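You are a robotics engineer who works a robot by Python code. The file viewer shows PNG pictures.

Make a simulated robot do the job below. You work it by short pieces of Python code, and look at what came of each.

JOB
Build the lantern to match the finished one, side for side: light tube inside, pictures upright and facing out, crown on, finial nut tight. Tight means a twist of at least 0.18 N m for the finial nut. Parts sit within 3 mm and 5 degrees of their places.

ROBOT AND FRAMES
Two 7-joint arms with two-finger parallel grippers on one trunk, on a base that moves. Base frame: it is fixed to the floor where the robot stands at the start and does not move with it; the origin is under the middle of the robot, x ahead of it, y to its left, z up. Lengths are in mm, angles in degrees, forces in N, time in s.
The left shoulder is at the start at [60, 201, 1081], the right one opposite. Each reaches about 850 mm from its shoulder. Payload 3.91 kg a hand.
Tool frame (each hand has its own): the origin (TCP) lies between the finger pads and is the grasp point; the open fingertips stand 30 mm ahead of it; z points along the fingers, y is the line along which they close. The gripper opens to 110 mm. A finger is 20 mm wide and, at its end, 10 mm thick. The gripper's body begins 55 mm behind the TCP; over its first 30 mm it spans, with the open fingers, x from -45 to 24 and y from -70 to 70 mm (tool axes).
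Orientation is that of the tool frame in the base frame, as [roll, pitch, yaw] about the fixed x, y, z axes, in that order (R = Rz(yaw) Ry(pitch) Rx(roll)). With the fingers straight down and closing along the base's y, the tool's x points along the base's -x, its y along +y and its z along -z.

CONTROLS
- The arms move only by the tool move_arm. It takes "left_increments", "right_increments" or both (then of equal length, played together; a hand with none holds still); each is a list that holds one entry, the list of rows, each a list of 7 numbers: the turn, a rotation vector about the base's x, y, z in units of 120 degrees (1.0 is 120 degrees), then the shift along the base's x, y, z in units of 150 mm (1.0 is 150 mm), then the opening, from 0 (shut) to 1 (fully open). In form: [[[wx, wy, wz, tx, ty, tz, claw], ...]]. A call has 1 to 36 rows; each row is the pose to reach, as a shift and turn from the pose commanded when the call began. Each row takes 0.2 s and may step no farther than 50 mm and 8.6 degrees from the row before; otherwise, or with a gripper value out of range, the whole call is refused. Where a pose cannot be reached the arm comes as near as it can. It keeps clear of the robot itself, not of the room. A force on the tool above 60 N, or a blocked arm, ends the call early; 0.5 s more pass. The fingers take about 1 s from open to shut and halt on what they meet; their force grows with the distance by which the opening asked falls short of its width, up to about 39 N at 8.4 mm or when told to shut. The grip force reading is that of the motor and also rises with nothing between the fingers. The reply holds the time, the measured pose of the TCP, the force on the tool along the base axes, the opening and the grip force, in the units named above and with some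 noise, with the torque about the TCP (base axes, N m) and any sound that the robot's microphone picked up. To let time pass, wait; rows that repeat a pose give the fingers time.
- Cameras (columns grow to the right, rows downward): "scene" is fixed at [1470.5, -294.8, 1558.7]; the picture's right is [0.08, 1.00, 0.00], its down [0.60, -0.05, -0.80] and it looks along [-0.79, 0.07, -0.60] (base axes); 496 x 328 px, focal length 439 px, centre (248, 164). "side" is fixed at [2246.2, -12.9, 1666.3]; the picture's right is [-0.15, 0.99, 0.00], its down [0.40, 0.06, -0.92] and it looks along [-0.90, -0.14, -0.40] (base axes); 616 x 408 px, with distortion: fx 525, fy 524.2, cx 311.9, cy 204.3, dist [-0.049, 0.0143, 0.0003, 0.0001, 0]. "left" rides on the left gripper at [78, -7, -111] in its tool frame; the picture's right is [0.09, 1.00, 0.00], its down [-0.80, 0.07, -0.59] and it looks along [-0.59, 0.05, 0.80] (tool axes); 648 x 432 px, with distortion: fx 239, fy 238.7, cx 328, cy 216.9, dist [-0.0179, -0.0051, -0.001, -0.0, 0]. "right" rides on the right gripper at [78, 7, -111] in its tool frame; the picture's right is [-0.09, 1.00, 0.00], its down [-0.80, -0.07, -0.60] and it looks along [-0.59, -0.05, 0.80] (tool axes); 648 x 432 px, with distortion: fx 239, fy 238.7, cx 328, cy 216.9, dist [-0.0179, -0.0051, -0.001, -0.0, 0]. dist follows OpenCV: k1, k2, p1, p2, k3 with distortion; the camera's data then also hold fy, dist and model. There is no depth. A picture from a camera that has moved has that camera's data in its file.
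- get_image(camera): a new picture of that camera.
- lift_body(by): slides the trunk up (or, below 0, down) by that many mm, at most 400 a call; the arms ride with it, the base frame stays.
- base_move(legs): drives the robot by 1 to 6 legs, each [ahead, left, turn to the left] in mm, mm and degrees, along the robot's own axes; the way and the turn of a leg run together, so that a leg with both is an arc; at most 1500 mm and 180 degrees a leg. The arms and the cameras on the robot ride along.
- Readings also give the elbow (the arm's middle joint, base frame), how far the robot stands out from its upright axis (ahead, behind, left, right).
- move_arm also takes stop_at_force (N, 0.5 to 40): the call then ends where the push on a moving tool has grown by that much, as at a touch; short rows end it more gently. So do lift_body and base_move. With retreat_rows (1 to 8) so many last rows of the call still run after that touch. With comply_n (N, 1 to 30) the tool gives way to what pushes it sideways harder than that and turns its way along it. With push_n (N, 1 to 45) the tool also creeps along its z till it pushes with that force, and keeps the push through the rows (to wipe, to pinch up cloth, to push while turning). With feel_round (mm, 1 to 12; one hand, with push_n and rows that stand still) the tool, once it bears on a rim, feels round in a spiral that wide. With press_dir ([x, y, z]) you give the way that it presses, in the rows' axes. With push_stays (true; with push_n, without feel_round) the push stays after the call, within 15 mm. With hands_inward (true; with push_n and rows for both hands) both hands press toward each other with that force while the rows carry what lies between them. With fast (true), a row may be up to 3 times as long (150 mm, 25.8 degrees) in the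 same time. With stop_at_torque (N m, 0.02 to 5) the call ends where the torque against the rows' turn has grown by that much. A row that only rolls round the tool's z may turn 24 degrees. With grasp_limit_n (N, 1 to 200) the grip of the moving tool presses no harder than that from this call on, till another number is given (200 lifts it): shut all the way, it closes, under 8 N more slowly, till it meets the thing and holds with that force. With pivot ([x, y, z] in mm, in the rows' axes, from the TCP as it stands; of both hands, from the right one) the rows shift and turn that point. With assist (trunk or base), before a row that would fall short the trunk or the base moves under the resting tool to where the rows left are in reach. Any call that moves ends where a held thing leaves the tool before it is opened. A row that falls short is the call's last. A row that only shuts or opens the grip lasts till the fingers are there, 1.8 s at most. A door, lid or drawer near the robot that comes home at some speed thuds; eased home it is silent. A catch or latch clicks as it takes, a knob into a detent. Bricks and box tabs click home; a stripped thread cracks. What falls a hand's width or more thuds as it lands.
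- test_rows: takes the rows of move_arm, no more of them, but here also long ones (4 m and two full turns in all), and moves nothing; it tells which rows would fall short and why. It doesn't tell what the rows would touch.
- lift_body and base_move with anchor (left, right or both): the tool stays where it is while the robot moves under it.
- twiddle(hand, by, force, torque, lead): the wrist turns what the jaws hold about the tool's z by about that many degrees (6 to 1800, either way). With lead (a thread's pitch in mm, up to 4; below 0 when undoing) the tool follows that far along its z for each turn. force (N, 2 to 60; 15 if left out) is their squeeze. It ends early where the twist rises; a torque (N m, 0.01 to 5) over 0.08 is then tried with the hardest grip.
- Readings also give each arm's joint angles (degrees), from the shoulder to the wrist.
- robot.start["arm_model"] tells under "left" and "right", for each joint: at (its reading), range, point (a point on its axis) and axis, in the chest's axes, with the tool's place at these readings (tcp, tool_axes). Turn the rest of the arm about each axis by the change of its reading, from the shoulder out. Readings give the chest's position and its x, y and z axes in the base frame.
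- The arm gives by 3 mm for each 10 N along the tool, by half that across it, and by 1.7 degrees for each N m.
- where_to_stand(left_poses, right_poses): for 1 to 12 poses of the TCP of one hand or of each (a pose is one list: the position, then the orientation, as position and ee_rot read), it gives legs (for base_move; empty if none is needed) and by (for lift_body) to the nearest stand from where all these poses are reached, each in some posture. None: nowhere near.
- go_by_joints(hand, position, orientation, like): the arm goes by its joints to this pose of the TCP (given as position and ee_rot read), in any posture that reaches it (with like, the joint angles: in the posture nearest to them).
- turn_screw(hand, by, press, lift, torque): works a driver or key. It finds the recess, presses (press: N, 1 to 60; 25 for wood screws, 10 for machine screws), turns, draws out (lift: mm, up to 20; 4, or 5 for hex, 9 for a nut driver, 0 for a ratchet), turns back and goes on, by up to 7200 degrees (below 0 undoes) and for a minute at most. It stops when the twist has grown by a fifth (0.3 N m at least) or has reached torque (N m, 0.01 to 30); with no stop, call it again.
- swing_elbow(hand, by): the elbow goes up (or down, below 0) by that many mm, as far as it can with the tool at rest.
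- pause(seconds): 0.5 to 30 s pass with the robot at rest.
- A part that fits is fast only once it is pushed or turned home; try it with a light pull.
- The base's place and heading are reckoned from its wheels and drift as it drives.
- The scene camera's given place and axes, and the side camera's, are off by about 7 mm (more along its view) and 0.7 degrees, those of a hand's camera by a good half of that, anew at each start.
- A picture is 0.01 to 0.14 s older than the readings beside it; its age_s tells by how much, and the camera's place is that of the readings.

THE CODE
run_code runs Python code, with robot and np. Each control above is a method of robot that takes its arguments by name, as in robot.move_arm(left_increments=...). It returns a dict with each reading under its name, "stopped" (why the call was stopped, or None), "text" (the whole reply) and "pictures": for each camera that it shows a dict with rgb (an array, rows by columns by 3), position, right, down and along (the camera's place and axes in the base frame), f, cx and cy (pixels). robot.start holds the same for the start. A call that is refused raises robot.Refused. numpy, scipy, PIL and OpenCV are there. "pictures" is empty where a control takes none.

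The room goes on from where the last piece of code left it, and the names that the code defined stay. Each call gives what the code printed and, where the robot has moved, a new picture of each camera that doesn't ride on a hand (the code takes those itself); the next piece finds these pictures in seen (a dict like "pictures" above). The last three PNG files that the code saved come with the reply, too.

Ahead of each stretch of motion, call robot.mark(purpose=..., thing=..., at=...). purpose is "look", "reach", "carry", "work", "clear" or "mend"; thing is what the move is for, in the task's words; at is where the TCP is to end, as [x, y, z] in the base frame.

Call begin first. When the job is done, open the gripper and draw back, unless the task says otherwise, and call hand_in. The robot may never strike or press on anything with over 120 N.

Request:
begin()

```text
The code runs in /workdir/runs/start0.
time: 0.0
left_position: [429.2, 125.1, 1126.1]
left_ee_rot: [-180.0, 0.1, 180.0]
left_contact_force: [0.5, -0.8, 0.0]
left_ft_torque: [0.03, -0.01, 0.02]
left_width: 110.1
left_grip_force: 0.1
left_joint angles: [-26.5, 16.2, -1.9, 95.0, -18.6, 77.4, 29.9]
left_elbow: [145.9, 272.9, 1398.1]
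right_position: [363.7, -254.7, 1137.7]
right_ee_rot: [-179.9, 0.0, 179.8]
right_contact_force: [0.1, 0.4, 0.3]
right_ft_torque: [0.0, 0.01, 0.0]
right_width: 109.9
right_grip_force: 0.1
right_joint angles: [7.8, -3.0, 14.6, 105.8, -19.5, 79.2, 10.8]
right_elbow: [43.7, -315.7, 1398.1]
trunk travel left (down, up): [-525.0, 65.0]
robot x, y, heading: [-2.6, -3.0, 0.3]
stands out: [480.0, 286.0, 348.0, 376.0]
chest position: [16.6, 2.4, 1082.5]
chest axes: [[0.9999, -0.0003, -0.0149], [0.0002, 1.0, -0.003], [0.0149, 0.003, 0.9999]]
at 0 s; pictures: scene, side
```

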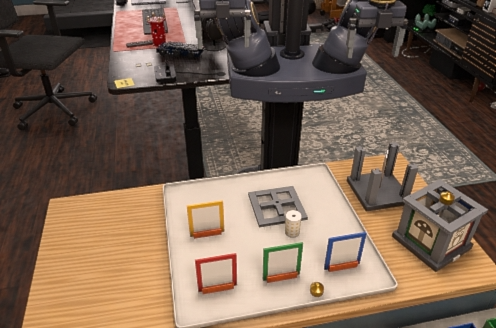

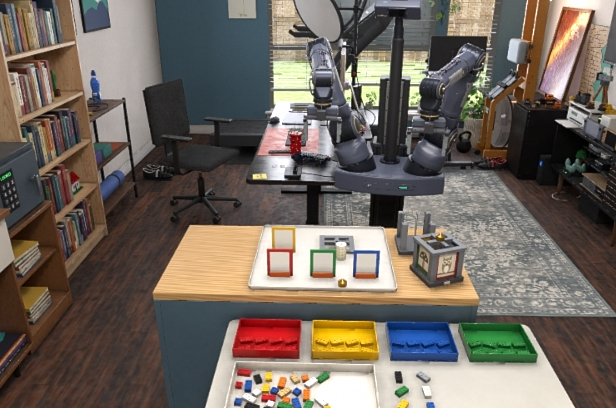

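```python
from PIL import Image
import cv2, json
print(robot.start.keys())
for k,v in robot.start.items():
    if k not in ('pictures','text'): print(k, v)
P={}
for c in ['scene','side','left','right']:
    r=robot.get_image(camera=c)
    p=r['pictures'][c]
    P[c]=p
    print(c,{k:v for k,v in p.items() if k!='rgb'})
def save(p,name,box=None,s=3):
    im=Image.fromarray(np.asarray(p['rgb']).astype(np.uint8))
    if box: im=im.crop(box)
    im=im.resize((int(im.width*s),int(im.height*s)),Image.LANCZOS)
    im.save(name)
save(P['scene'],'a.png',(150,130,496,328),4)
save(P['left'],'b.png',None,2)
save(P['right'],'c.png',None,2)
```

```text
dict_keys(['stopped', 'text', 'time', 'left_position', 'left_ee_rot', 'left_contact_force', 'left_ft_torque', 'left_width', 'left_grip_force', 'left_joint angles', 'left_elbow', 'right_position', 'right_ee_rot', 'right_contact_force', 'right_ft_torque', 'right_width', 'right_grip_force', 'right_joint angles', 'right_elbow', 'trunk travel left (down, up)', 'robot x, y, heading', 'stands out', 'chest position', 'chest axes', 'pictures', 'arm_model'])
stopped None
time 0.0
left_position [429.2, 125.1, 1126.1]
left_ee_rot [-180.0, 0.1, 180.0]
left_contact_force [0.5, -0.8, 0.0]
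left_ft_torque [0.03, -0.01, 0.02]
left_width 110.1
left_grip_force 0.1
left_joint angles [-26.5, 16.2, -1.9, 95.0, -18.6, 77.4, 29.9]
left_elbow [145.9, 272.9, 1398.1]
right_position [363.7, -254.7, 1137.7]
right_ee_rot [-179.9, 0.0, 179.8]
right_contact_force [0.1, 0.4, 0.3]
right_ft_torque [0.0, 0.01, 0.0]
right_width 109.9
right_grip_force 0.1
right_joint angles [7.8, -3.0, 14.6, 105.8, -19.5, 79.2, 10.8]
right_elbow [43.7, -315.7, 1398.1]
trunk travel left (down, up) [-525.0, 65.0]
robot x, y, heading [-2.6, -3.0, 0.3]
stands out [480.0, 286.0, 348.0, 376.0]
chest position [16.6, 2.4, 1082.5]
chest axes [[0.9999, -0.0003, -0.0149], [0.0002, 1.0, -0.003], [0.0149, 0.003, 0.9999]]
arm_model {'left': {'at': [-26.48, 16.17, -1.9, 95.02, -18.57, 77.37, 29.92], 'range': [[-129.0, 129.0], [-84.0, 118.0], [-147.0, 147.0], [2.0, 152.0], [-164.0, 164.0], [-115.0, 115.0], [-172.0, 172.0]], 'point': [[46.2, 143.4, -151.8], [43.9, 198.2, -0.4], [67.8, 219.4, 95.8], [123.4, 269.1, 320.4], [208.5, 220.6, 300.8], [389.2, 117.5, 259.3], [391.3, 117.8, 189.3]], 'axis': [[-0.014, 0.3401, 0.9403], [0.4504, 0.8417, -0.2977], [-0.2352, -0.2098, -0.949], [0.4216, 0.8577, -0.2941], [-0.8518, 0.4859, 0.1958], [0.4987, 0.8666, 0.019], [-0.0297, -0.0049, 0.9996]], 'slides': [False, False, False, False, False, False, False], 'tcp': [395.3, 118.5, 54.3], 'tool_axes': [[-0.9996, 0.0003, -0.0297], [0.0002, 1.0, 0.0049], [0.0297, 0.0049, -0.9996]]}, 'right': {'at': [7.82, -2.95, 14.61, 105.75, -19.53, 79.24, 10.8], 'range': [[-129.0, 129.0], [-84.0, 118.0], [-147.0, 147.0], [2.0, 152.0], [-164.0, 164.0], [-115.0, 115.0], [-172.0, 172.0]], 'point': [[46.2, -149.0, -152.6], [43.9, -204.6, -1.6], [37.3, -239.0, 93.5], [22.0, -319.1, 315.6], [118.9, -300.9, 300.0], [324.8, -262.3, 266.9], [327.0, -261.9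, 196.9]], 'axis': [[0.014, 0.3457, -0.9382], [0.131, 0.9296, 0.3445], [-0.065, -0.3387, 0.9387], [-0.1228, 0.9362, 0.3293], [0.9708, 0.1822, -0.1562], [-0.1847, 0.9828, -0.0009], [0.0306, 0.0048, -0.9995]], 'slides': [False, False, False, False, False, False, False], 'tcp': [331.1, -261.3, 62.0], 'tool_axes': [[-0.9995, 0.0029, -0.0306], [0.0027, 1.0, 0.0049], [0.0306, 0.0048, -0.9995]]}}
scene {'position': array([1470.5, -294.8, 1558.7]), 'right': array([0.0849, 0.9964, 0.    ]), 'down': array([ 0.6026, -0.0513, -0.7964]), 'along': array([-0.7936,  0.0676, -0.6047]), 'f': 439.2, 'cx': 248.0, 'cy': 164.0, 'age_s': 0.078}
side {'position': array([2246.2,  -12.9, 1666.3]), 'right': array([-0.1523,  0.9883,  0.    ]), 'down': array([ 0.3976,  0.0613, -0.9155]), 'along': array([-0.9048, -0.1394, -0.4023]), 'f': 525.0, 'cx': 311.9, 'cy': 204.3, 'fy': 524.2, 'dist': array([-0.049 ,  0.0143,  0.0003,  0.0001,  0.    ]), 'model': 'radial', 'age_s': 0.081}
left {'position': array([ 350.9,  118.5, 1236.6]), 'right': array([-0.0892,  0.996 , -0.0025]), 'down': array([0.8008, 0.0732, 0.5944]), 'along': array([ 0.5923,  0.051 , -0.8041]), 'f': 239.0, 'cx': 328.0, 'cy': 216.9, 'fy': 238.7, 'dist': array([-0.0179, -0.0051, -0.001 , -0.    ,  0.    ]), 'model': 'radial', 'age_s': 0.044}
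right {'position': array([ 285.4, -245.8, 1247.9]), 'right': array([ 0.0914,  0.9958, -0.0016]), 'down': array([ 0.8006, -0.0725,  0.5948]), 'along': array([ 0.5922, -0.0557, -0.8039]), 'f': 239.0, 'cx': 328.0, 'cy': 216.9, 'fy': 238.7, 'dist': array([-0.0179, -0.0051, -0.001 , -0.    ,  0.    ]), 'model': 'radial', 'age_s': 0.039}
at 0 s; pictures: a.png, b.png, c.png
```

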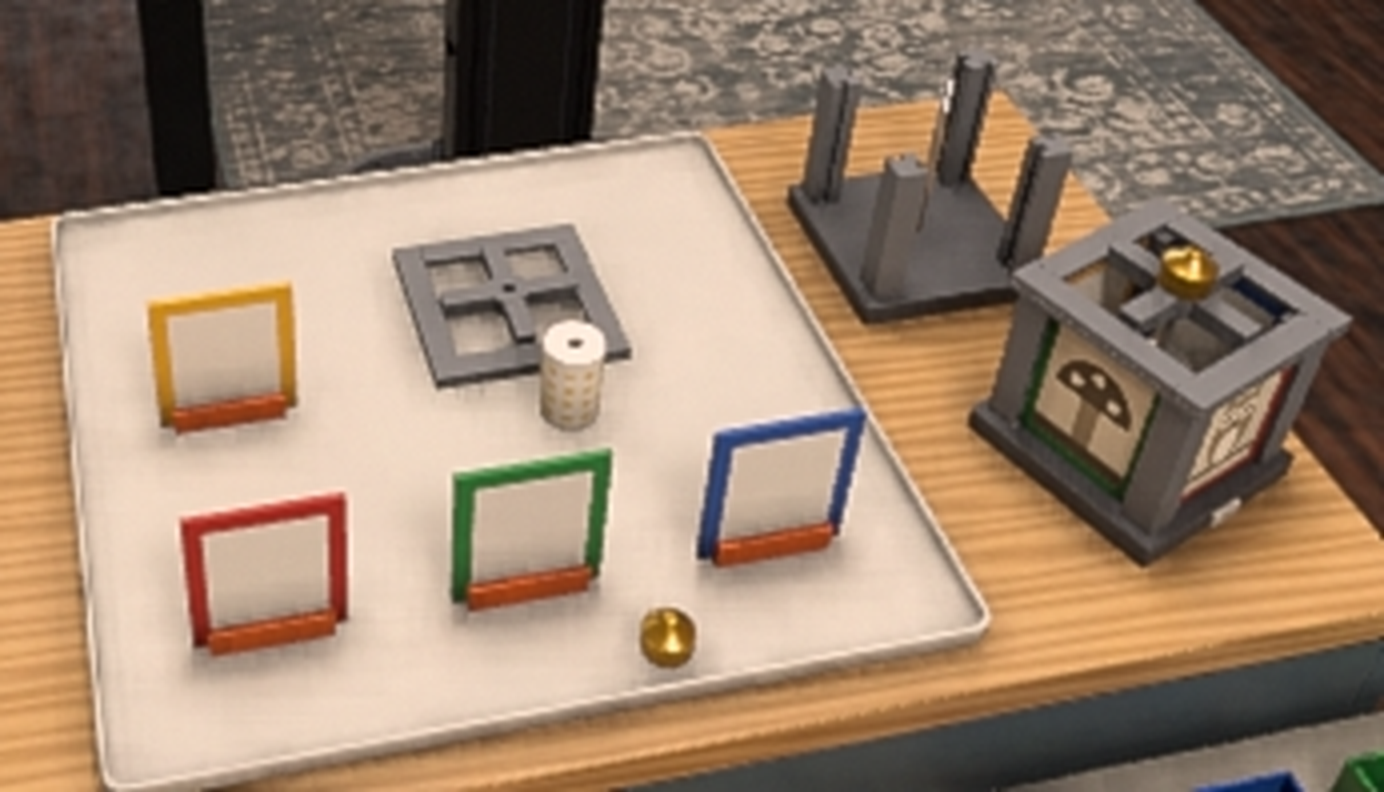

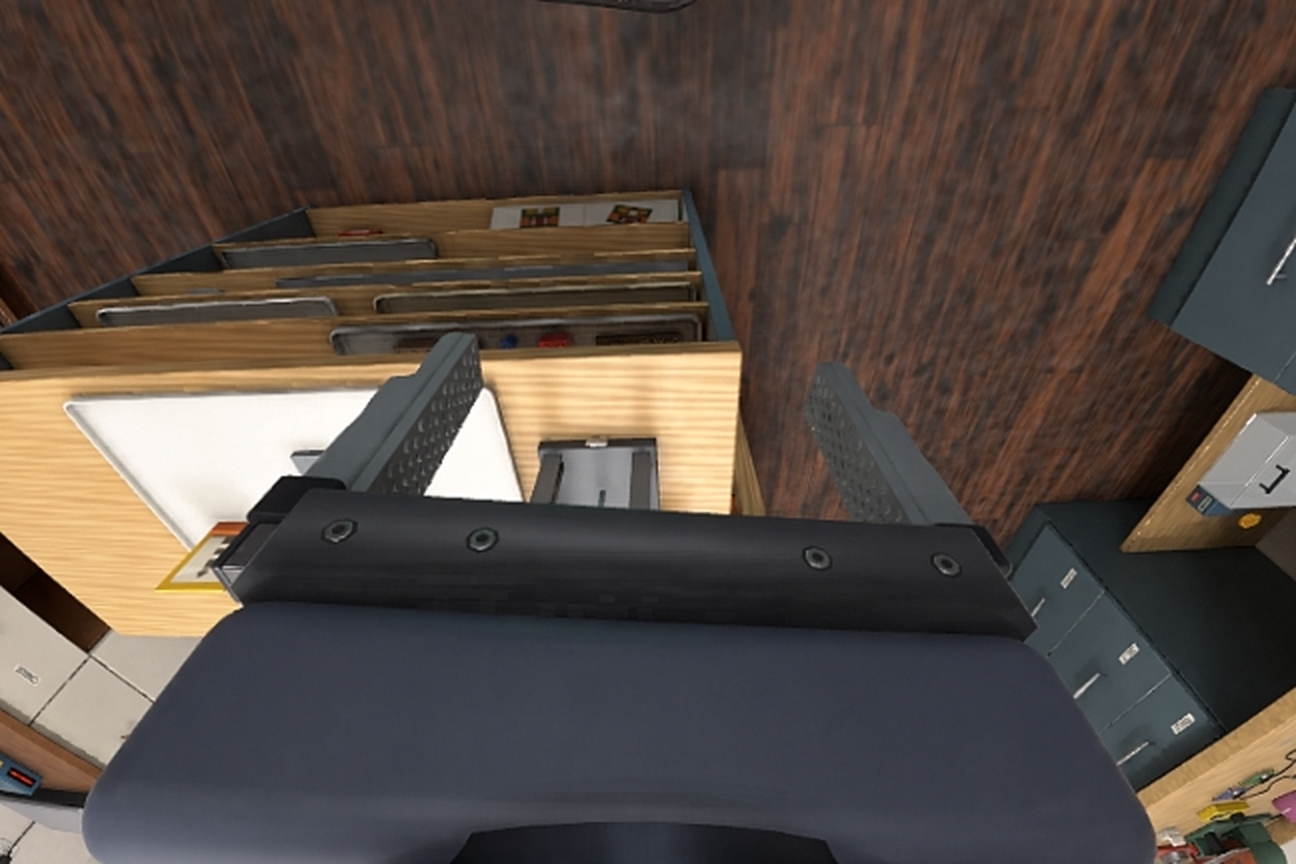

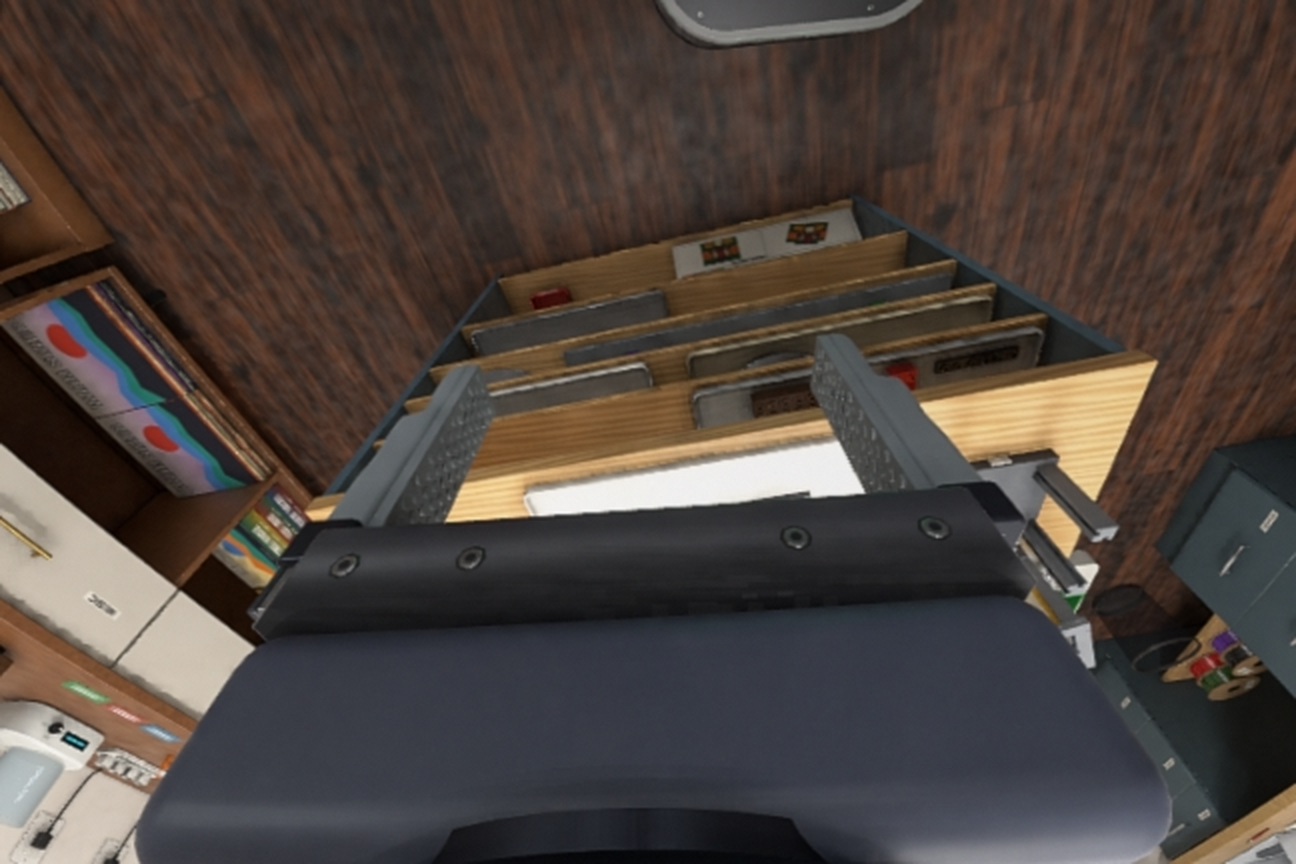

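```python
save(P['side'],'a.png',(240,195,490,305),6)
save(P['scene'],'b.png',(330,130,496,280),8)
save(P['scene'],'c.png',(170,170,380,310),7)
```

```text
at 0 s; pictures: a.png, b.png, c.png
```

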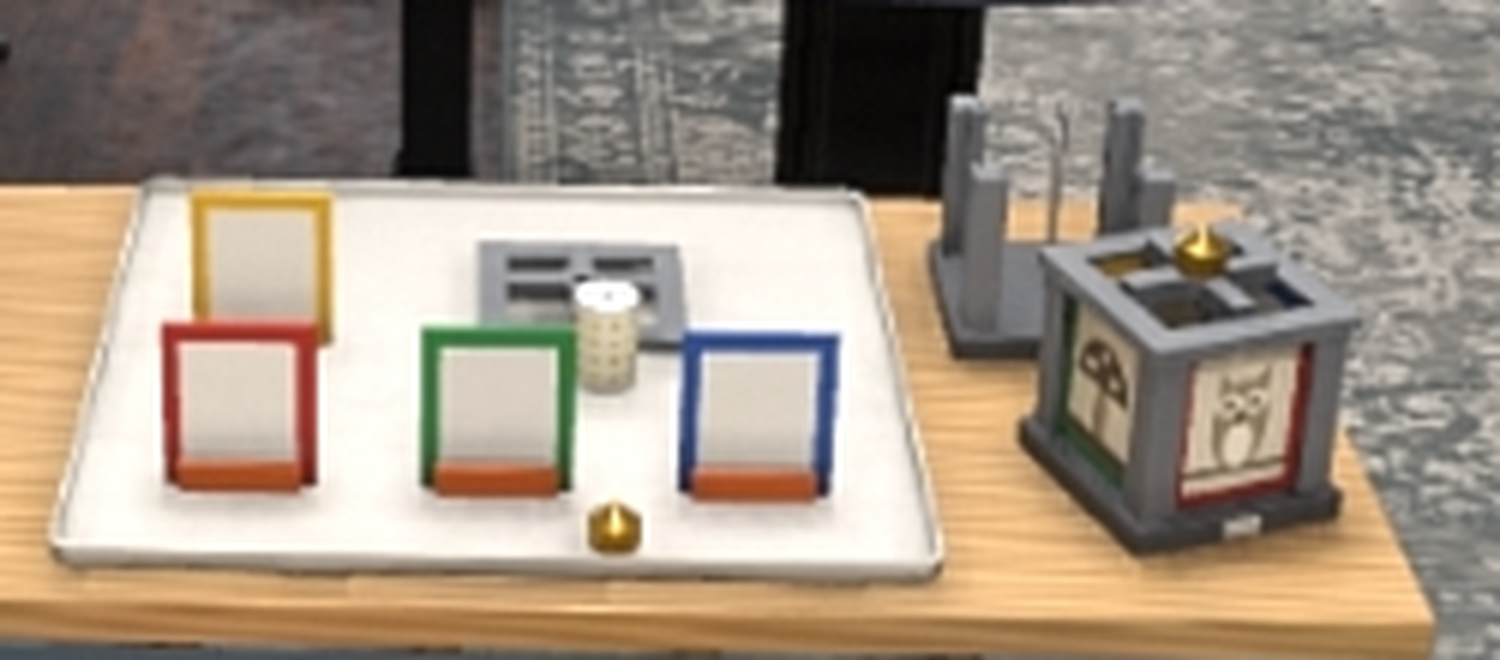

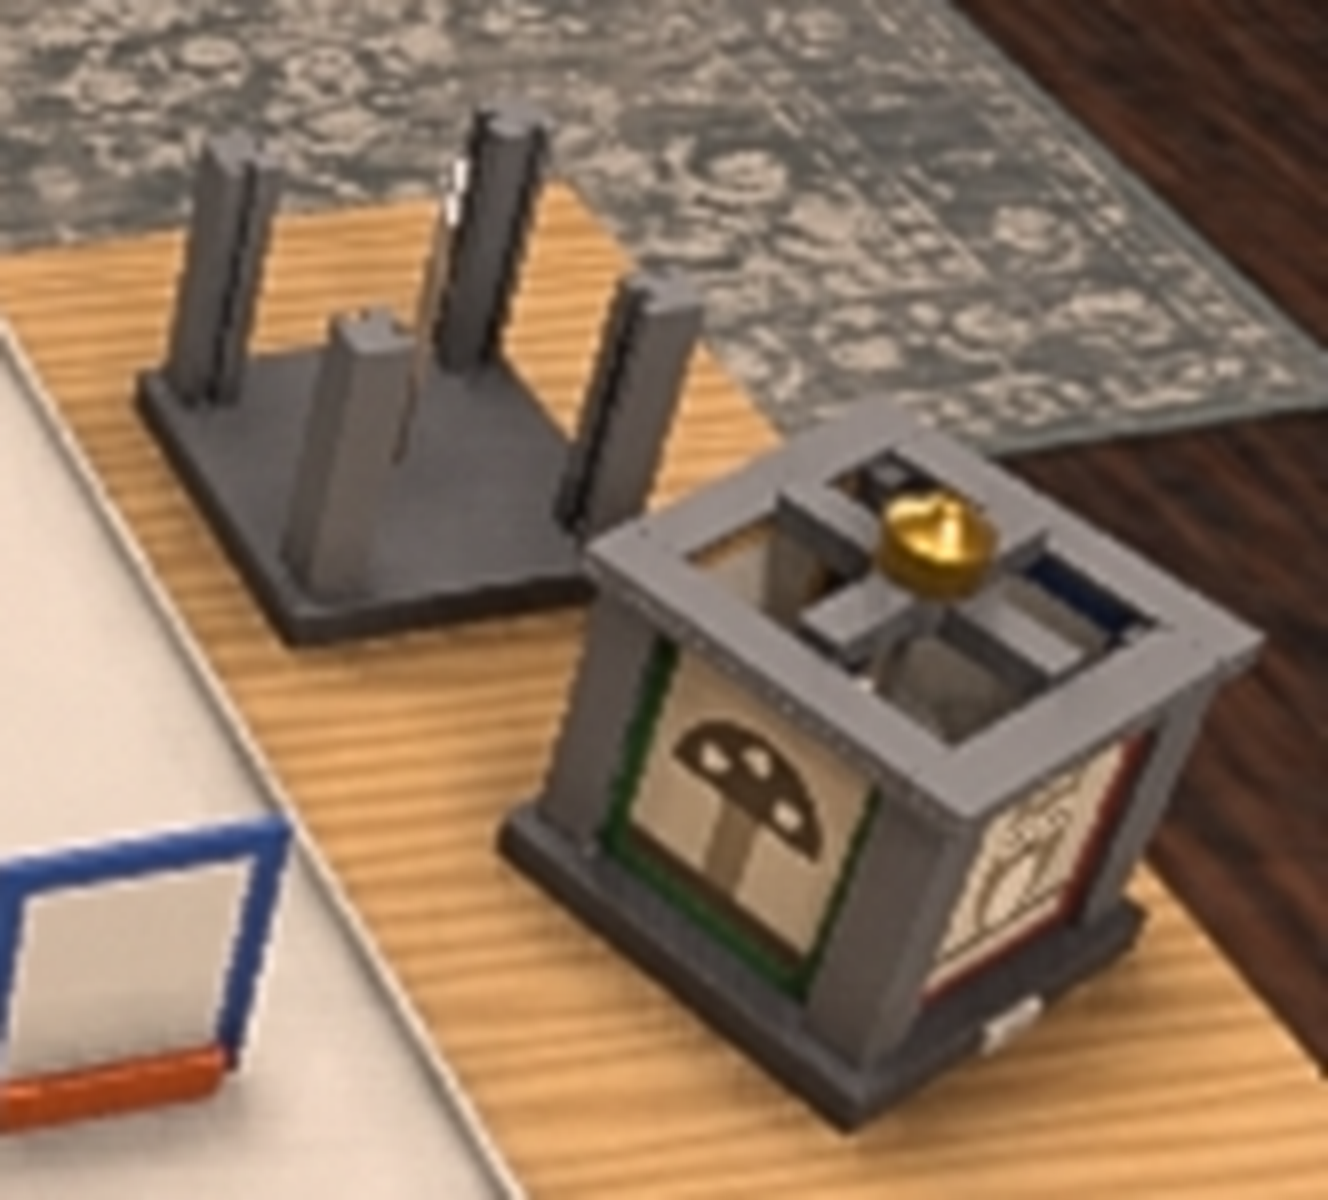

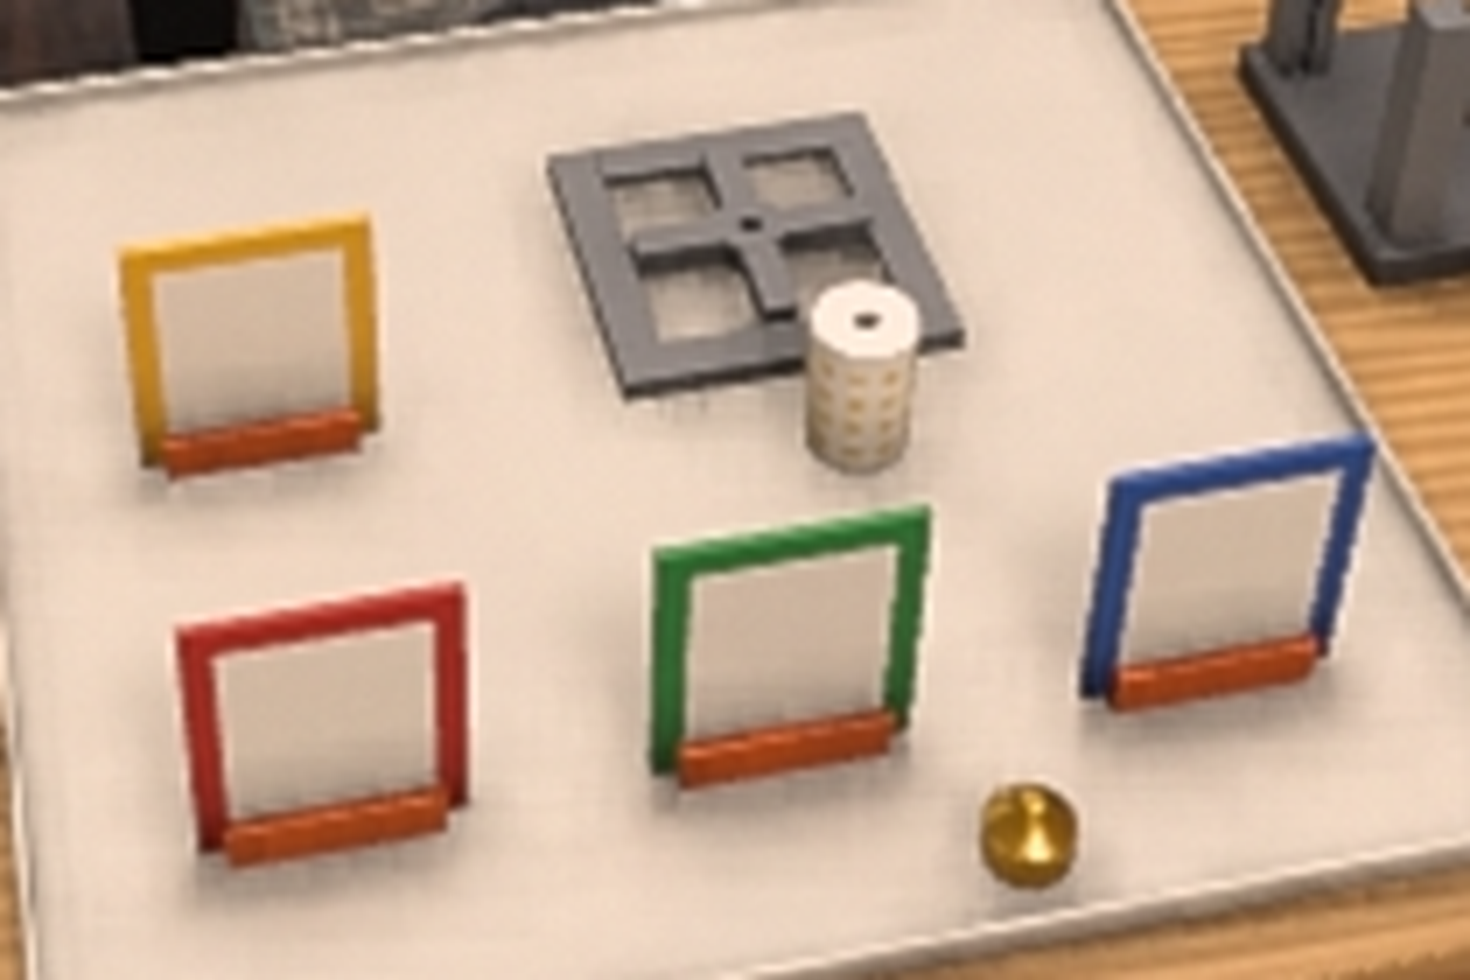

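```python
from scipy.spatial.transform import Rotation as Rot
def ray(p,u,v):
    fx=p['f']; fy=p.get('fy',fx)
    x=(u-p['cx'])/fx; y=(v-p['cy'])/fy
    if 'dist' in p:
        K=np.array([[fx,0,p['cx']],[0,fy,p['cy']],[0,0,1.]])
        x,y=cv2.undistortPoints(np.array([[[u,v]]],float),K,np.array(p['dist'],float))[0,0]
    d=x*np.array(p['right'])+y*np.array(p['down'])+np.array(p['along'])
    return np.array(p['position'],float),d/np.linalg.norm(d)
def proj(p,X):
    X=np.atleast_2d(np.array(X,float))-np.array(p['position'])
    c=np.stack([X@p['right'],X@p['down'],X@p['along']],1)
    x=c[:,0]/c[:,2]; y=c[:,1]/c[:,2]
    if 'dist' in p:
        k1,k2,p1,p2,k3=p['dist']; r2=x*x+y*y
        f=1+k1*r2+k2*r2**2+k3*r2**3
        x,y=x*f+2*p1*x*y+p2*(r2+2*x*x), y*f+p1*(r2+2*y*y)+2*p2*x*y
    return np.stack([p['cx']+p['f']*x,p['cy']+p.get('fy',p['f'])*y],1)
def tri(rays):
    A=np.zeros((3,3));b=np.zeros(3)
    for o,d in rays:
        M=np.eye(3)-np.outer(d,d);A+=M;b+=M@o
    X=np.linalg.solve(A,b)
    return X,[float(np.linalg.norm((np.eye(3)-np.outer(d,d))@(X-o))) for o,d in rays]
def onz(p,u,v,z):
    o,d=ray(p,u,v); return o+d*(z-o[2])/d[2]
sa=lambda u,v:(240+u/6,195+v/6)
sb=lambda u,v:(330+u/8,130+v/8)
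sc=lambda u,v:(170+u/7,170+v/7)
s0=lambda u,v:(150+u/4,130+v/4)
pts={
'yelTL':(sc(120,250),sa(192,194)),'yelTR':(sc(370,214),sa(332,196)),
'redTL':(sc(177,628),sa(162,325)),'redTR':(sc(466,582),sa(318,326)),
'grnTL':(sc(654,550),sa(421,329)),'grnTR':(sc(930,506),sa(578,330)),
'bluTL':(sc(1111,480),sa(683,334)),'bluTR':(sc(1374,436),sa(840,336)),
'redBL':(sc(198,852),sa(166,486)),'grnBL':(sc(651,775),sa(421,489)),'bluBL':(sc(1080,699),sa(679,494)),
'tubetop':(sc(866,320),sa(608,296)),'nut':(sc(1029,835),sa(615,530)),
'crown1':(sc(547,157),sa(478,243)),'crown2':(sc(862,114),sa(679,246)),'crownhole':(sc(751,223),sa(582,277)),
'post_a':(sb(235,148),sa(964,101)),'post_b':(sb(512,120),sa(1125,104)),'post_c':(sb(372,330),sa(988,172)),'post_d':(sb(663,288),sa(1157,176)),
'rodtop':(sb(460,160),sa(1062,108)),
'basec':(sb(293,645),sa(955,358)),
'fin_c1':(sb(588,548),sa(1040,252)),'fin_c2':(sb(966,815),sa(1160,340)),'fin_c3':(sb(1265,635),sa(1360,316)),'fin_nut':(sb(942,505),sa(1204,230)),
'fin_b2':(sb(850,1132),sa(1136,556)),
'trayBR':(s0(985,622),sa(940,562)),'trayBL':(s0(108,785),sa(54,548)),'trayTL':(s0(57,217),sa(145,180)),'trayTR':(s0(705,135),sa(862,192)),
'tableTR':(sb(565,182),sa(1237,204)),
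}
for k,(a,b) in pts.items():
    X,e=tri([ray(P['scene'],*a),ray(P['side'],*b)])
    print(k,X.round(1),np.round(e,1))
```

```text
yelTL [ 773.  -367.1  923. ] [2.2 2.2]
yelTR [ 766.6 -291.5  925.1] [3.2 3.2]
redTL [ 925.9 -347.7  927.2] [1.9 1.9]
redTR [ 919.4 -271.1  929.9] [2.2 2.2]
grnTL [ 913.2 -220.6  929.8] [3.1 3.1]
grnTR [ 906.9 -144.5  932.6] [3.4 3.4]
bluTL [902.3 -93.7 932.7] [3.9 3.9]
bluTR [894.7 -18.2 934.5] [4.6 4.6]
redBL [ 930.  -348.1  837.8] [1.7 1.7]
grnBL [ 918.9 -220.1  842.3] [2.8 2.8]
bluBL [903.8 -92.9 842.9] [3.5 3.5]
tubetop [ 792.3 -140.4  891.6] [3.9 3.9]
nut [ 955.7 -119.7  851.5] [3.3 3.3]
crown1 [ 654.6 -227.9  846. ] [3.9 3.9]
crown2 [ 643.8 -113.9  848. ] [4.1 4.1]
crownhole [ 706.2 -162.8  856.2] [3.8 3.8]
post_a [639.8  40.1 949.6] [5.4 5.4]
post_b [634.1 127.3 951. ] [4.9 4.9]
post_c [729.6  52.7 949.9] [5.5 5.5]
post_d [717.8 140.9 949.1] [6.1 6.1]
rodtop [678.1  91.6 967.7] [6.8 6.8]
basec [744.5  42.9 845.2] [5.4 5.4]
fin_c1 [827.2  77.1 954. ] [5.2 5.2]
fin_c2 [932.3 127.2 963.5] [2.6 2.6]
fin_c3 [881.2 225.9 960.4] [6.5 6.5]
fin_nut [850.9 152.  983.7] [4.9 4.9]
fin_b2 [932.7 128.5 847.9] [4.9 4.9]
trayBR [961.6  34.9 852.9] [3.7 3.7]
trayBL [1007.8 -384.9  846.6] [1.2 1.2]
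trayTL [ 600.3 -436.5  843.2] [3.1 3.1]
trayTR [566.8 -12.8 853.2] [4.6 4.6]
tableTR [522.1 208.2 841.6] [6. 6.]
at 0 s; pictures: none, as the robot has not moved
```

```python
save(P['left'],'a.png',(60,180,380,310),4)
save(P['right'],'b.png',(230,0,600,280),3.5)
for z in (100,200,300):
    print('base front',z,[onz(P['right'],u/2,v/2,z).round() for u,v in [(660,5),(720,46),(860,36),(920,5)]], [onz(P['left'],u/2,v/2,z).round() for u,v in [(540,1),(660,12),(695,1)]])
print('table edge',[onz(P['left'],u/2,v/2,836).round() for u,v in [(740,350),(400,362),(5,378)]],[onz(P['right'],u/2,v/2,836).round() for u,v in [(1156,360),(308,510)]])
print(tri([ray(P['left'],740/2,350/2),ray(P['right'],1156/2,360/2)]))
print('foot',tri([ray(P['left'],688/2,190/2),ray(P['right'],855/2,197/2)]),tri([ray(P['left'],305/2,207/2),ray(P['right'],497/2,278/2)]))
poses=[[955,-120,855,180,0,180],[923,-309,920,180,0,275],[923,-309,990,180,0,275],[910,-182,990,180,0,275],[898,-56,990,180,0,95],[680,90,1060,180,0,277],[680,90,1060,180,0,97],[680,90,900,180,0,187],[706,-163,860,180,0,187]]
r=robot.where_to_stand(right_poses=poses)
print(r)
```

```text
base front 100 [array([ 168., -230.,  100.]), array([ 238., -122.,  100.]), array([244., 139., 100.]), array([206., 243., 100.])] [array([ 246., -102.,  100.]), array([243., 113., 100.]), array([222., 174., 100.])]
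base front 200 [array([ 178., -231.,  200.]), array([ 242., -133.,  200.]), array([248., 106., 200.]), array([213., 200., 200.])] [array([255., -83., 200.]), array([253., 114., 200.]), array([234., 169., 200.])]
base front 300 [array([ 189., -232.,  300.]), array([ 246., -144.,  300.]), array([251.,  72., 300.]), array([220., 158., 300.])] [array([264., -64., 300.]), array([262., 114., 300.]), array([245., 164., 300.])]
table edge [array([543., 213., 836.]), array([ 584., -104.,  836.]), array([ 637., -525.,  836.])] [array([544., 225., 836.]), array([ 667., -713.,  836.])]
(array([535.93057795, 209.36658839, 849.54548175]), [0.5738582444737097, 0.5738582444737862])
foot (array([548.72447954, 208.89047295,  -9.85191035]), [0.14076868291346975, 0.14076868291354638]) (array([ 654.78026603, -694.16800321,   20.40025895]), [0.7843059971828875, 0.784305997183204])
{'stopped': None, 'text': 'legs: [[225.0, -150.0, 0.0], [0.0, 0.0, 60.0]]\nby: 0.0', 'legs': [[225.0, -150.0, 0.0], [0.0, 0.0, 60.0]], 'by': 0.0, 'pictures': {}}
at 0 s; pictures: scene, side, a.png, b.png
```

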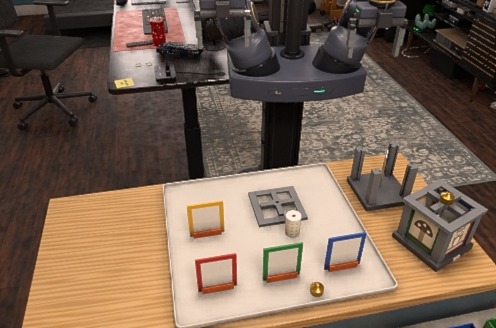

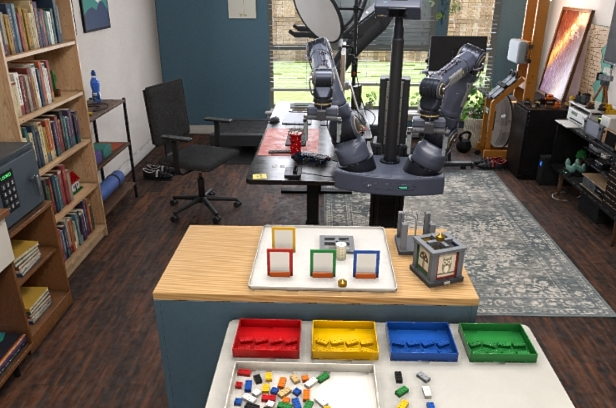

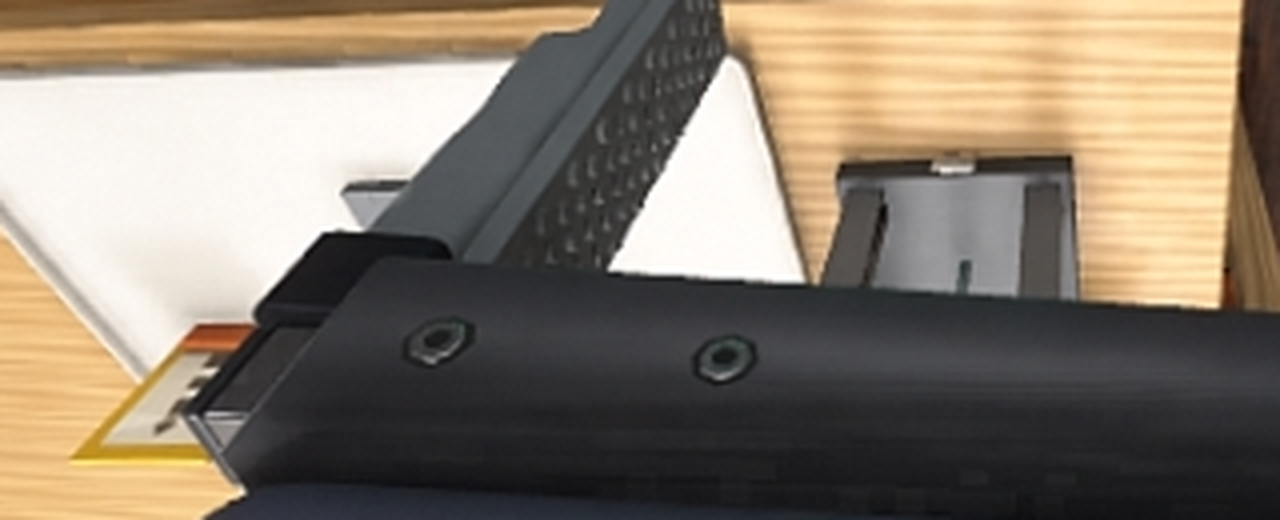

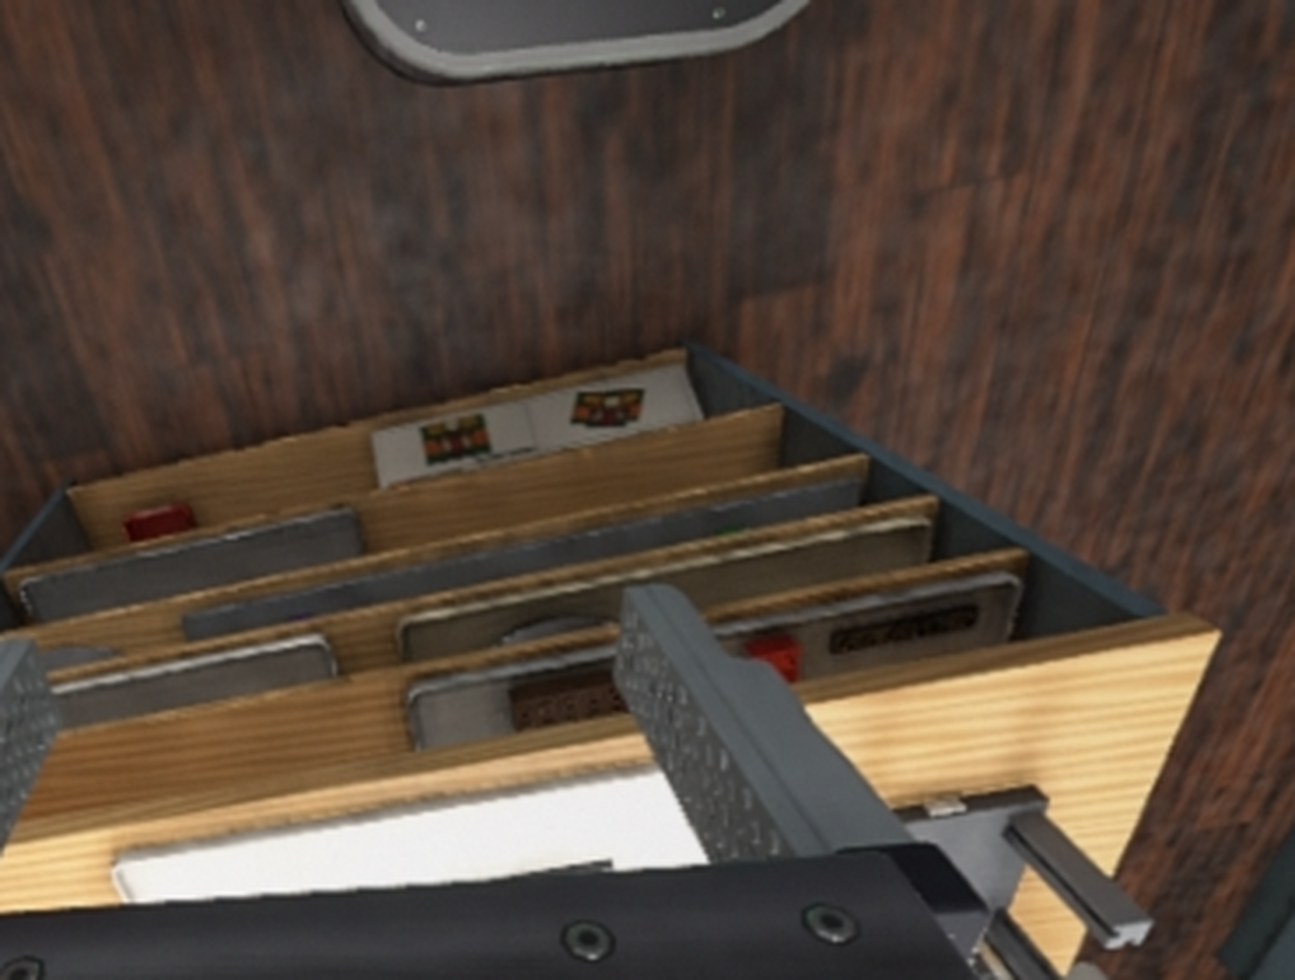

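```python
LOG=[]
def show(r,h=('left','right')):
    print('t',r['time'],'stopped',r['stopped'])
    for s in h:
        print(s,r[s+'_position'],r[s+'_ee_rot'],'F',r[s+'_contact_force'],'T',r[s+'_ft_torque'],'w',r[s+'_width'],'g',r[s+'_grip_force'],'q',r[s+'_joint angles'])
IM={}
def snap(cam,name):
    r=robot.get_image(camera=cam); p=dict(r['pictures'][cam]); p['cam']=cam
    p['read']={k:v for k,v in r.items() if k not in('pictures',)}
    IM[name]=p; return p
for c in P: IM['0'+c]=dict(P[c],cam=c,read={k:v for k,v in robot.start.items() if k!='pictures'})
robot.mark(purpose='reach',thing='light tube',at=[674,-231,1138])
r=robot.base_move(legs=[[279,-41,6.7]])
print(r['text'])
pl=snap('left','1left'); pr=snap('right','1right')
print(pr['read'].keys())
save(pl,'a.png',None,2); save(pr,'b.png',None,2)
```

```text
time: 2.3
left_position: [691.2, 147.8, 1124.5]
left_ee_rot: [-179.9, -0.1, -173.2]
left_contact_force: [-1.0, -1.1, -0.9]
left_ft_torque: [0.01, 0.03, 0.01]
left_width: 110.1
left_grip_force: 0.0
left_joint angles: [-25.1, 18.7, -2.4, 92.4, -18.0, 77.5, 28.0]
left_elbow: [407.1, 259.1, 1399.1]
right_position: [672.7, -238.0, 1135.1]
right_ee_rot: [180.0, 0.0, -173.4]
right_contact_force: [-0.2, 0.3, 0.0]
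right_ft_torque: [0.03, 0.02, 0.0]
right_width: 109.9
right_grip_force: 0.0
right_joint angles: [7.6, 0.4, 15.0, 103.5, -20.4, 79.4, 11.9]
right_elbow: [378.0, -337.7, 1399.3]
trunk travel left (down, up): [-525.0, 65.0]
robot x, y, heading: [282.0, -26.0, 6.9]
stands out: [480.0, 287.0, 338.0, 385.0]
chest position: [281.5, -27.1, 1079.7]
chest axes: [[0.993, 0.1184, -0.0016], [-0.1184, 0.993, 0.0004], [0.0017, -0.0002, 1.0]]
dict_keys(['stopped', 'text', 'taken'])
at 2 s; pictures: scene, side, a.png, b.png
```

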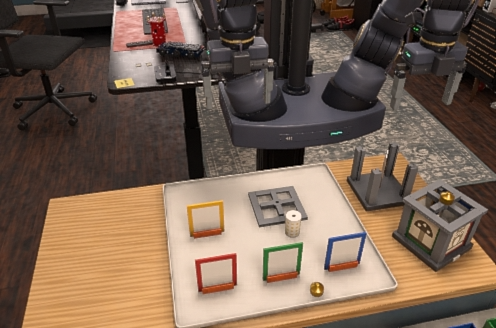

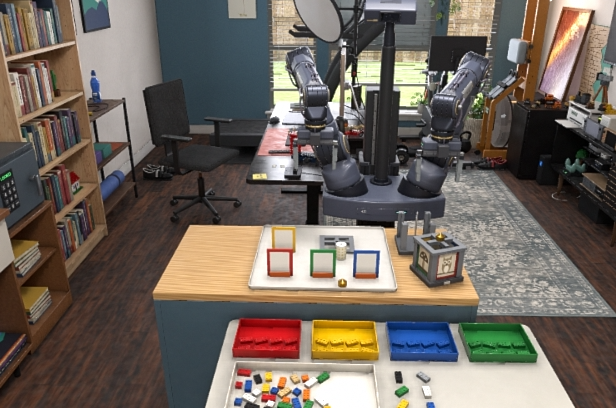

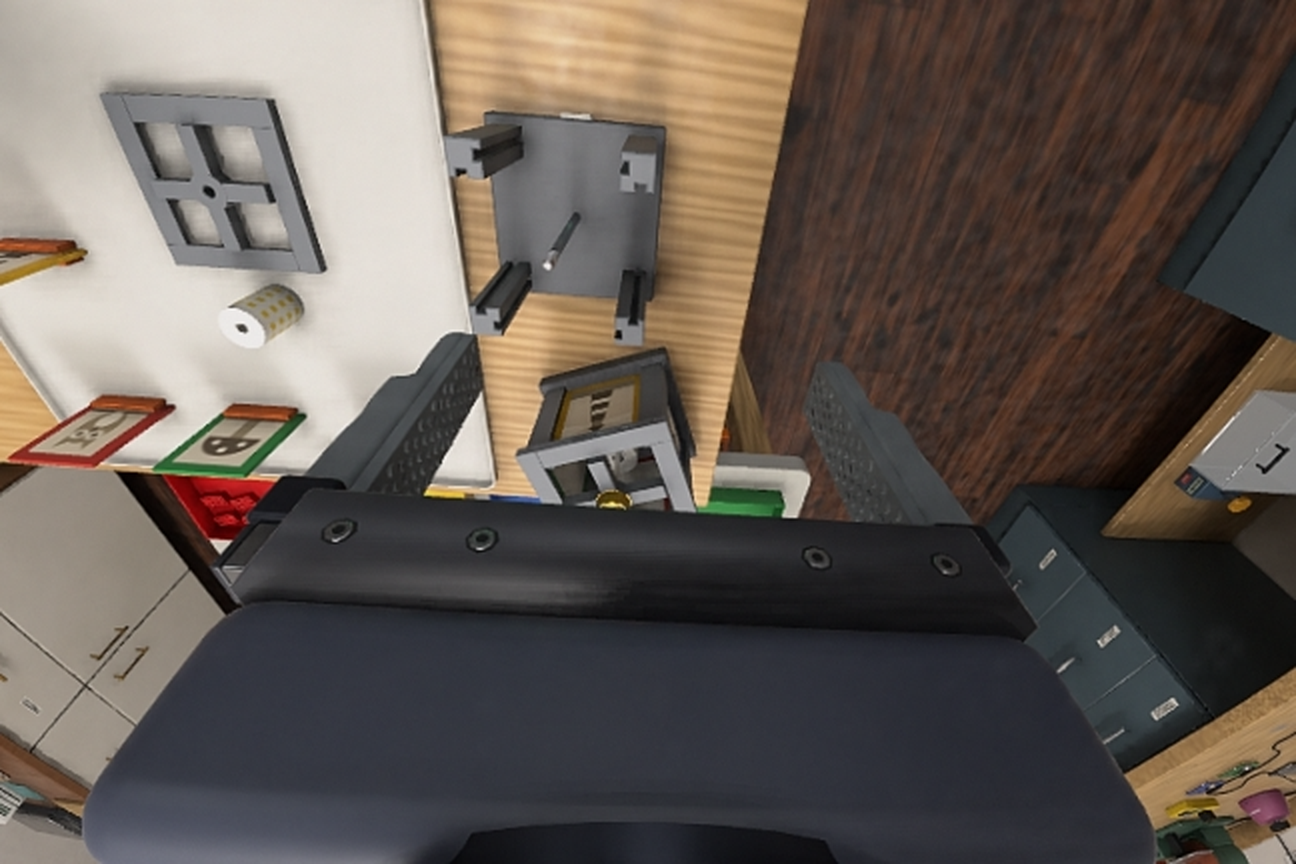

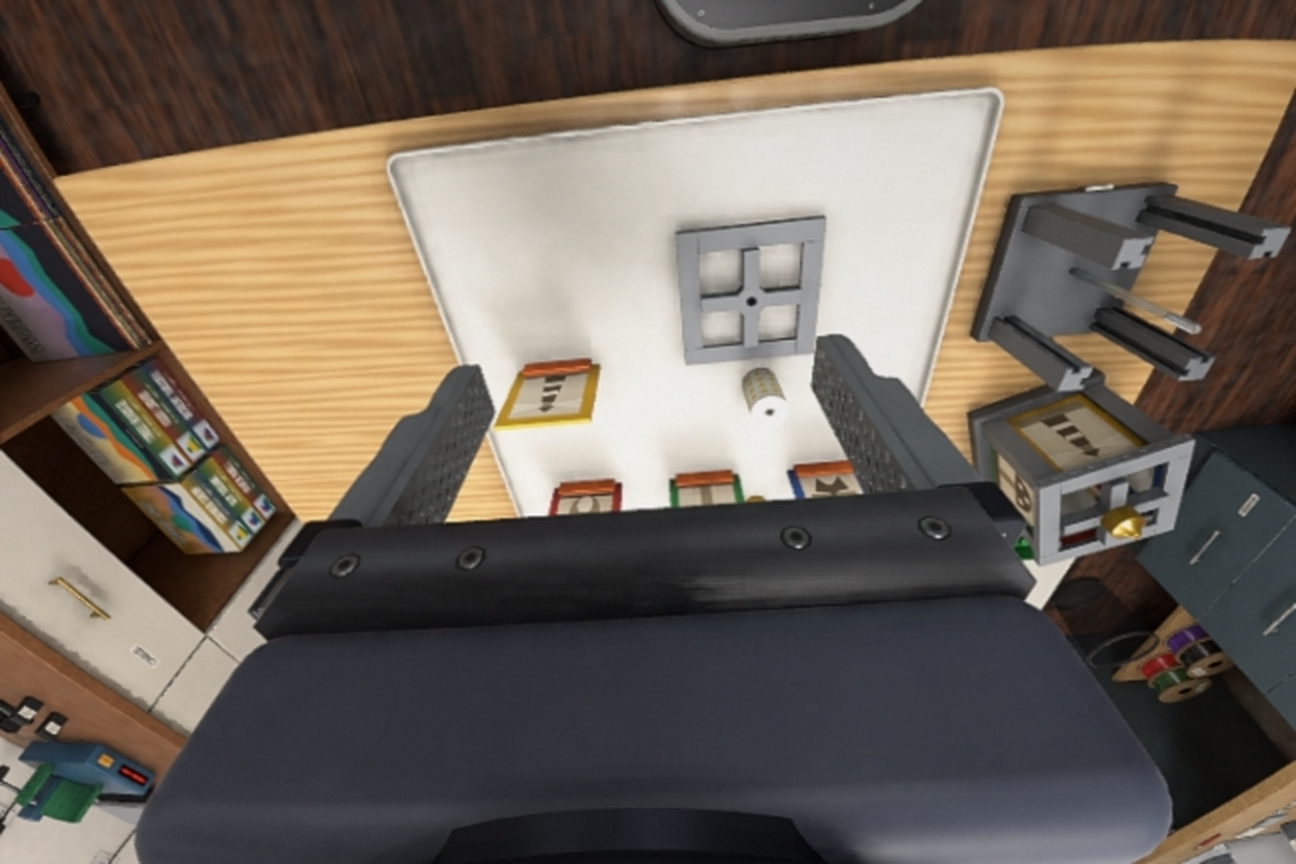

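```python
def snap(cam,name,n=6):
    acc=[];ps=[]
    for i in range(n):
        r=robot.get_image(camera=cam); p=r['pictures'][cam]; acc.append(np.asarray(p['rgb'],float)); ps.append(p)
    p=dict(ps[-1]); p['rgb']=np.mean(acc,0); p['cam']=cam
    for k in ('position','right','down','along'): p[k]=np.mean([q[k] for q in ps],0)
    p['sd']=(np.std([q['position'] for q in ps],0),np.std([q['along'] for q in ps],0),np.std(acc,0).mean())
    p['text']=r['text']; p['taken']=r.get('taken')
    IM[name]=p; return p
from PIL import ImageDraw
def zoom(p,name,box,s=8,pts=None,lines=None,gain=1.0,gamma=1.0,grid=True):
    a=np.clip(np.asarray(p['rgb'],float)*gain,0,255)
    a=255*(a/255)**gamma
    im=Image.fromarray(a.round().astype(np.uint8)).crop(box)
    im=im.resize((int(im.width*s),int(im.height*s)),Image.BICUBIC)
    d=ImageDraw.Draw(im)
    T=lambda q:((q[0]-box[0])*s,(q[1]-box[1])*s)
    if grid:
        for x in range((box[0]//10+1)*10,box[2],10):
            d.line([T((x,box[1])),(T((x,0))[0],8)],fill=(255,0,0)); d.text((T((x,0))[0]+2,8),str(x),fill=(255,0,0))
        for y in range((box[1]//10+1)*10,box[3],10):
            d.line([T((box[0],y)),(8,T((0,y))[1])],fill=(255,0,0)); d.text((10,T((0,y))[1]-5),str(y),fill=(255,0,0))
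    if lines is not None:
        for l in lines: d.line([T(q) for q in l],fill=(0,255,0),width=1)
    if pts is not None:
        for q in pts:
            x,y=T(q); d.line([(x-5,y),(x+5,y)],fill=(255,0,255)); d.line([(x,y-5),(x,y+5)],fill=(255,0,255))
    im.save(name)
R1=r
pl=snap('left','1left'); pr=snap('right','1right')
print(pl['sd'],pr['sd'],pl['text'],pl['taken'])
zoom(pl,'a.png',(210,45,350,185),8,gamma=0.8)
zoom(pr,'b.png',(478,80,648,290),6,gamma=0.8)
zoom(pl,'c.png',(0,35,180,250),6)
```

```text
(array([1.13686838e-13, 0.00000000e+00, 2.27373675e-13]), array([0.00000000e+00, 0.00000000e+00, 1.11022302e-16]), np.float64(2.350055614436623)) (array([0., 0., 0.]), array([0., 0., 0.]), np.float64(4.047244810001509)) taken
at 2 s; pictures: a.png, b.png, c.png
```

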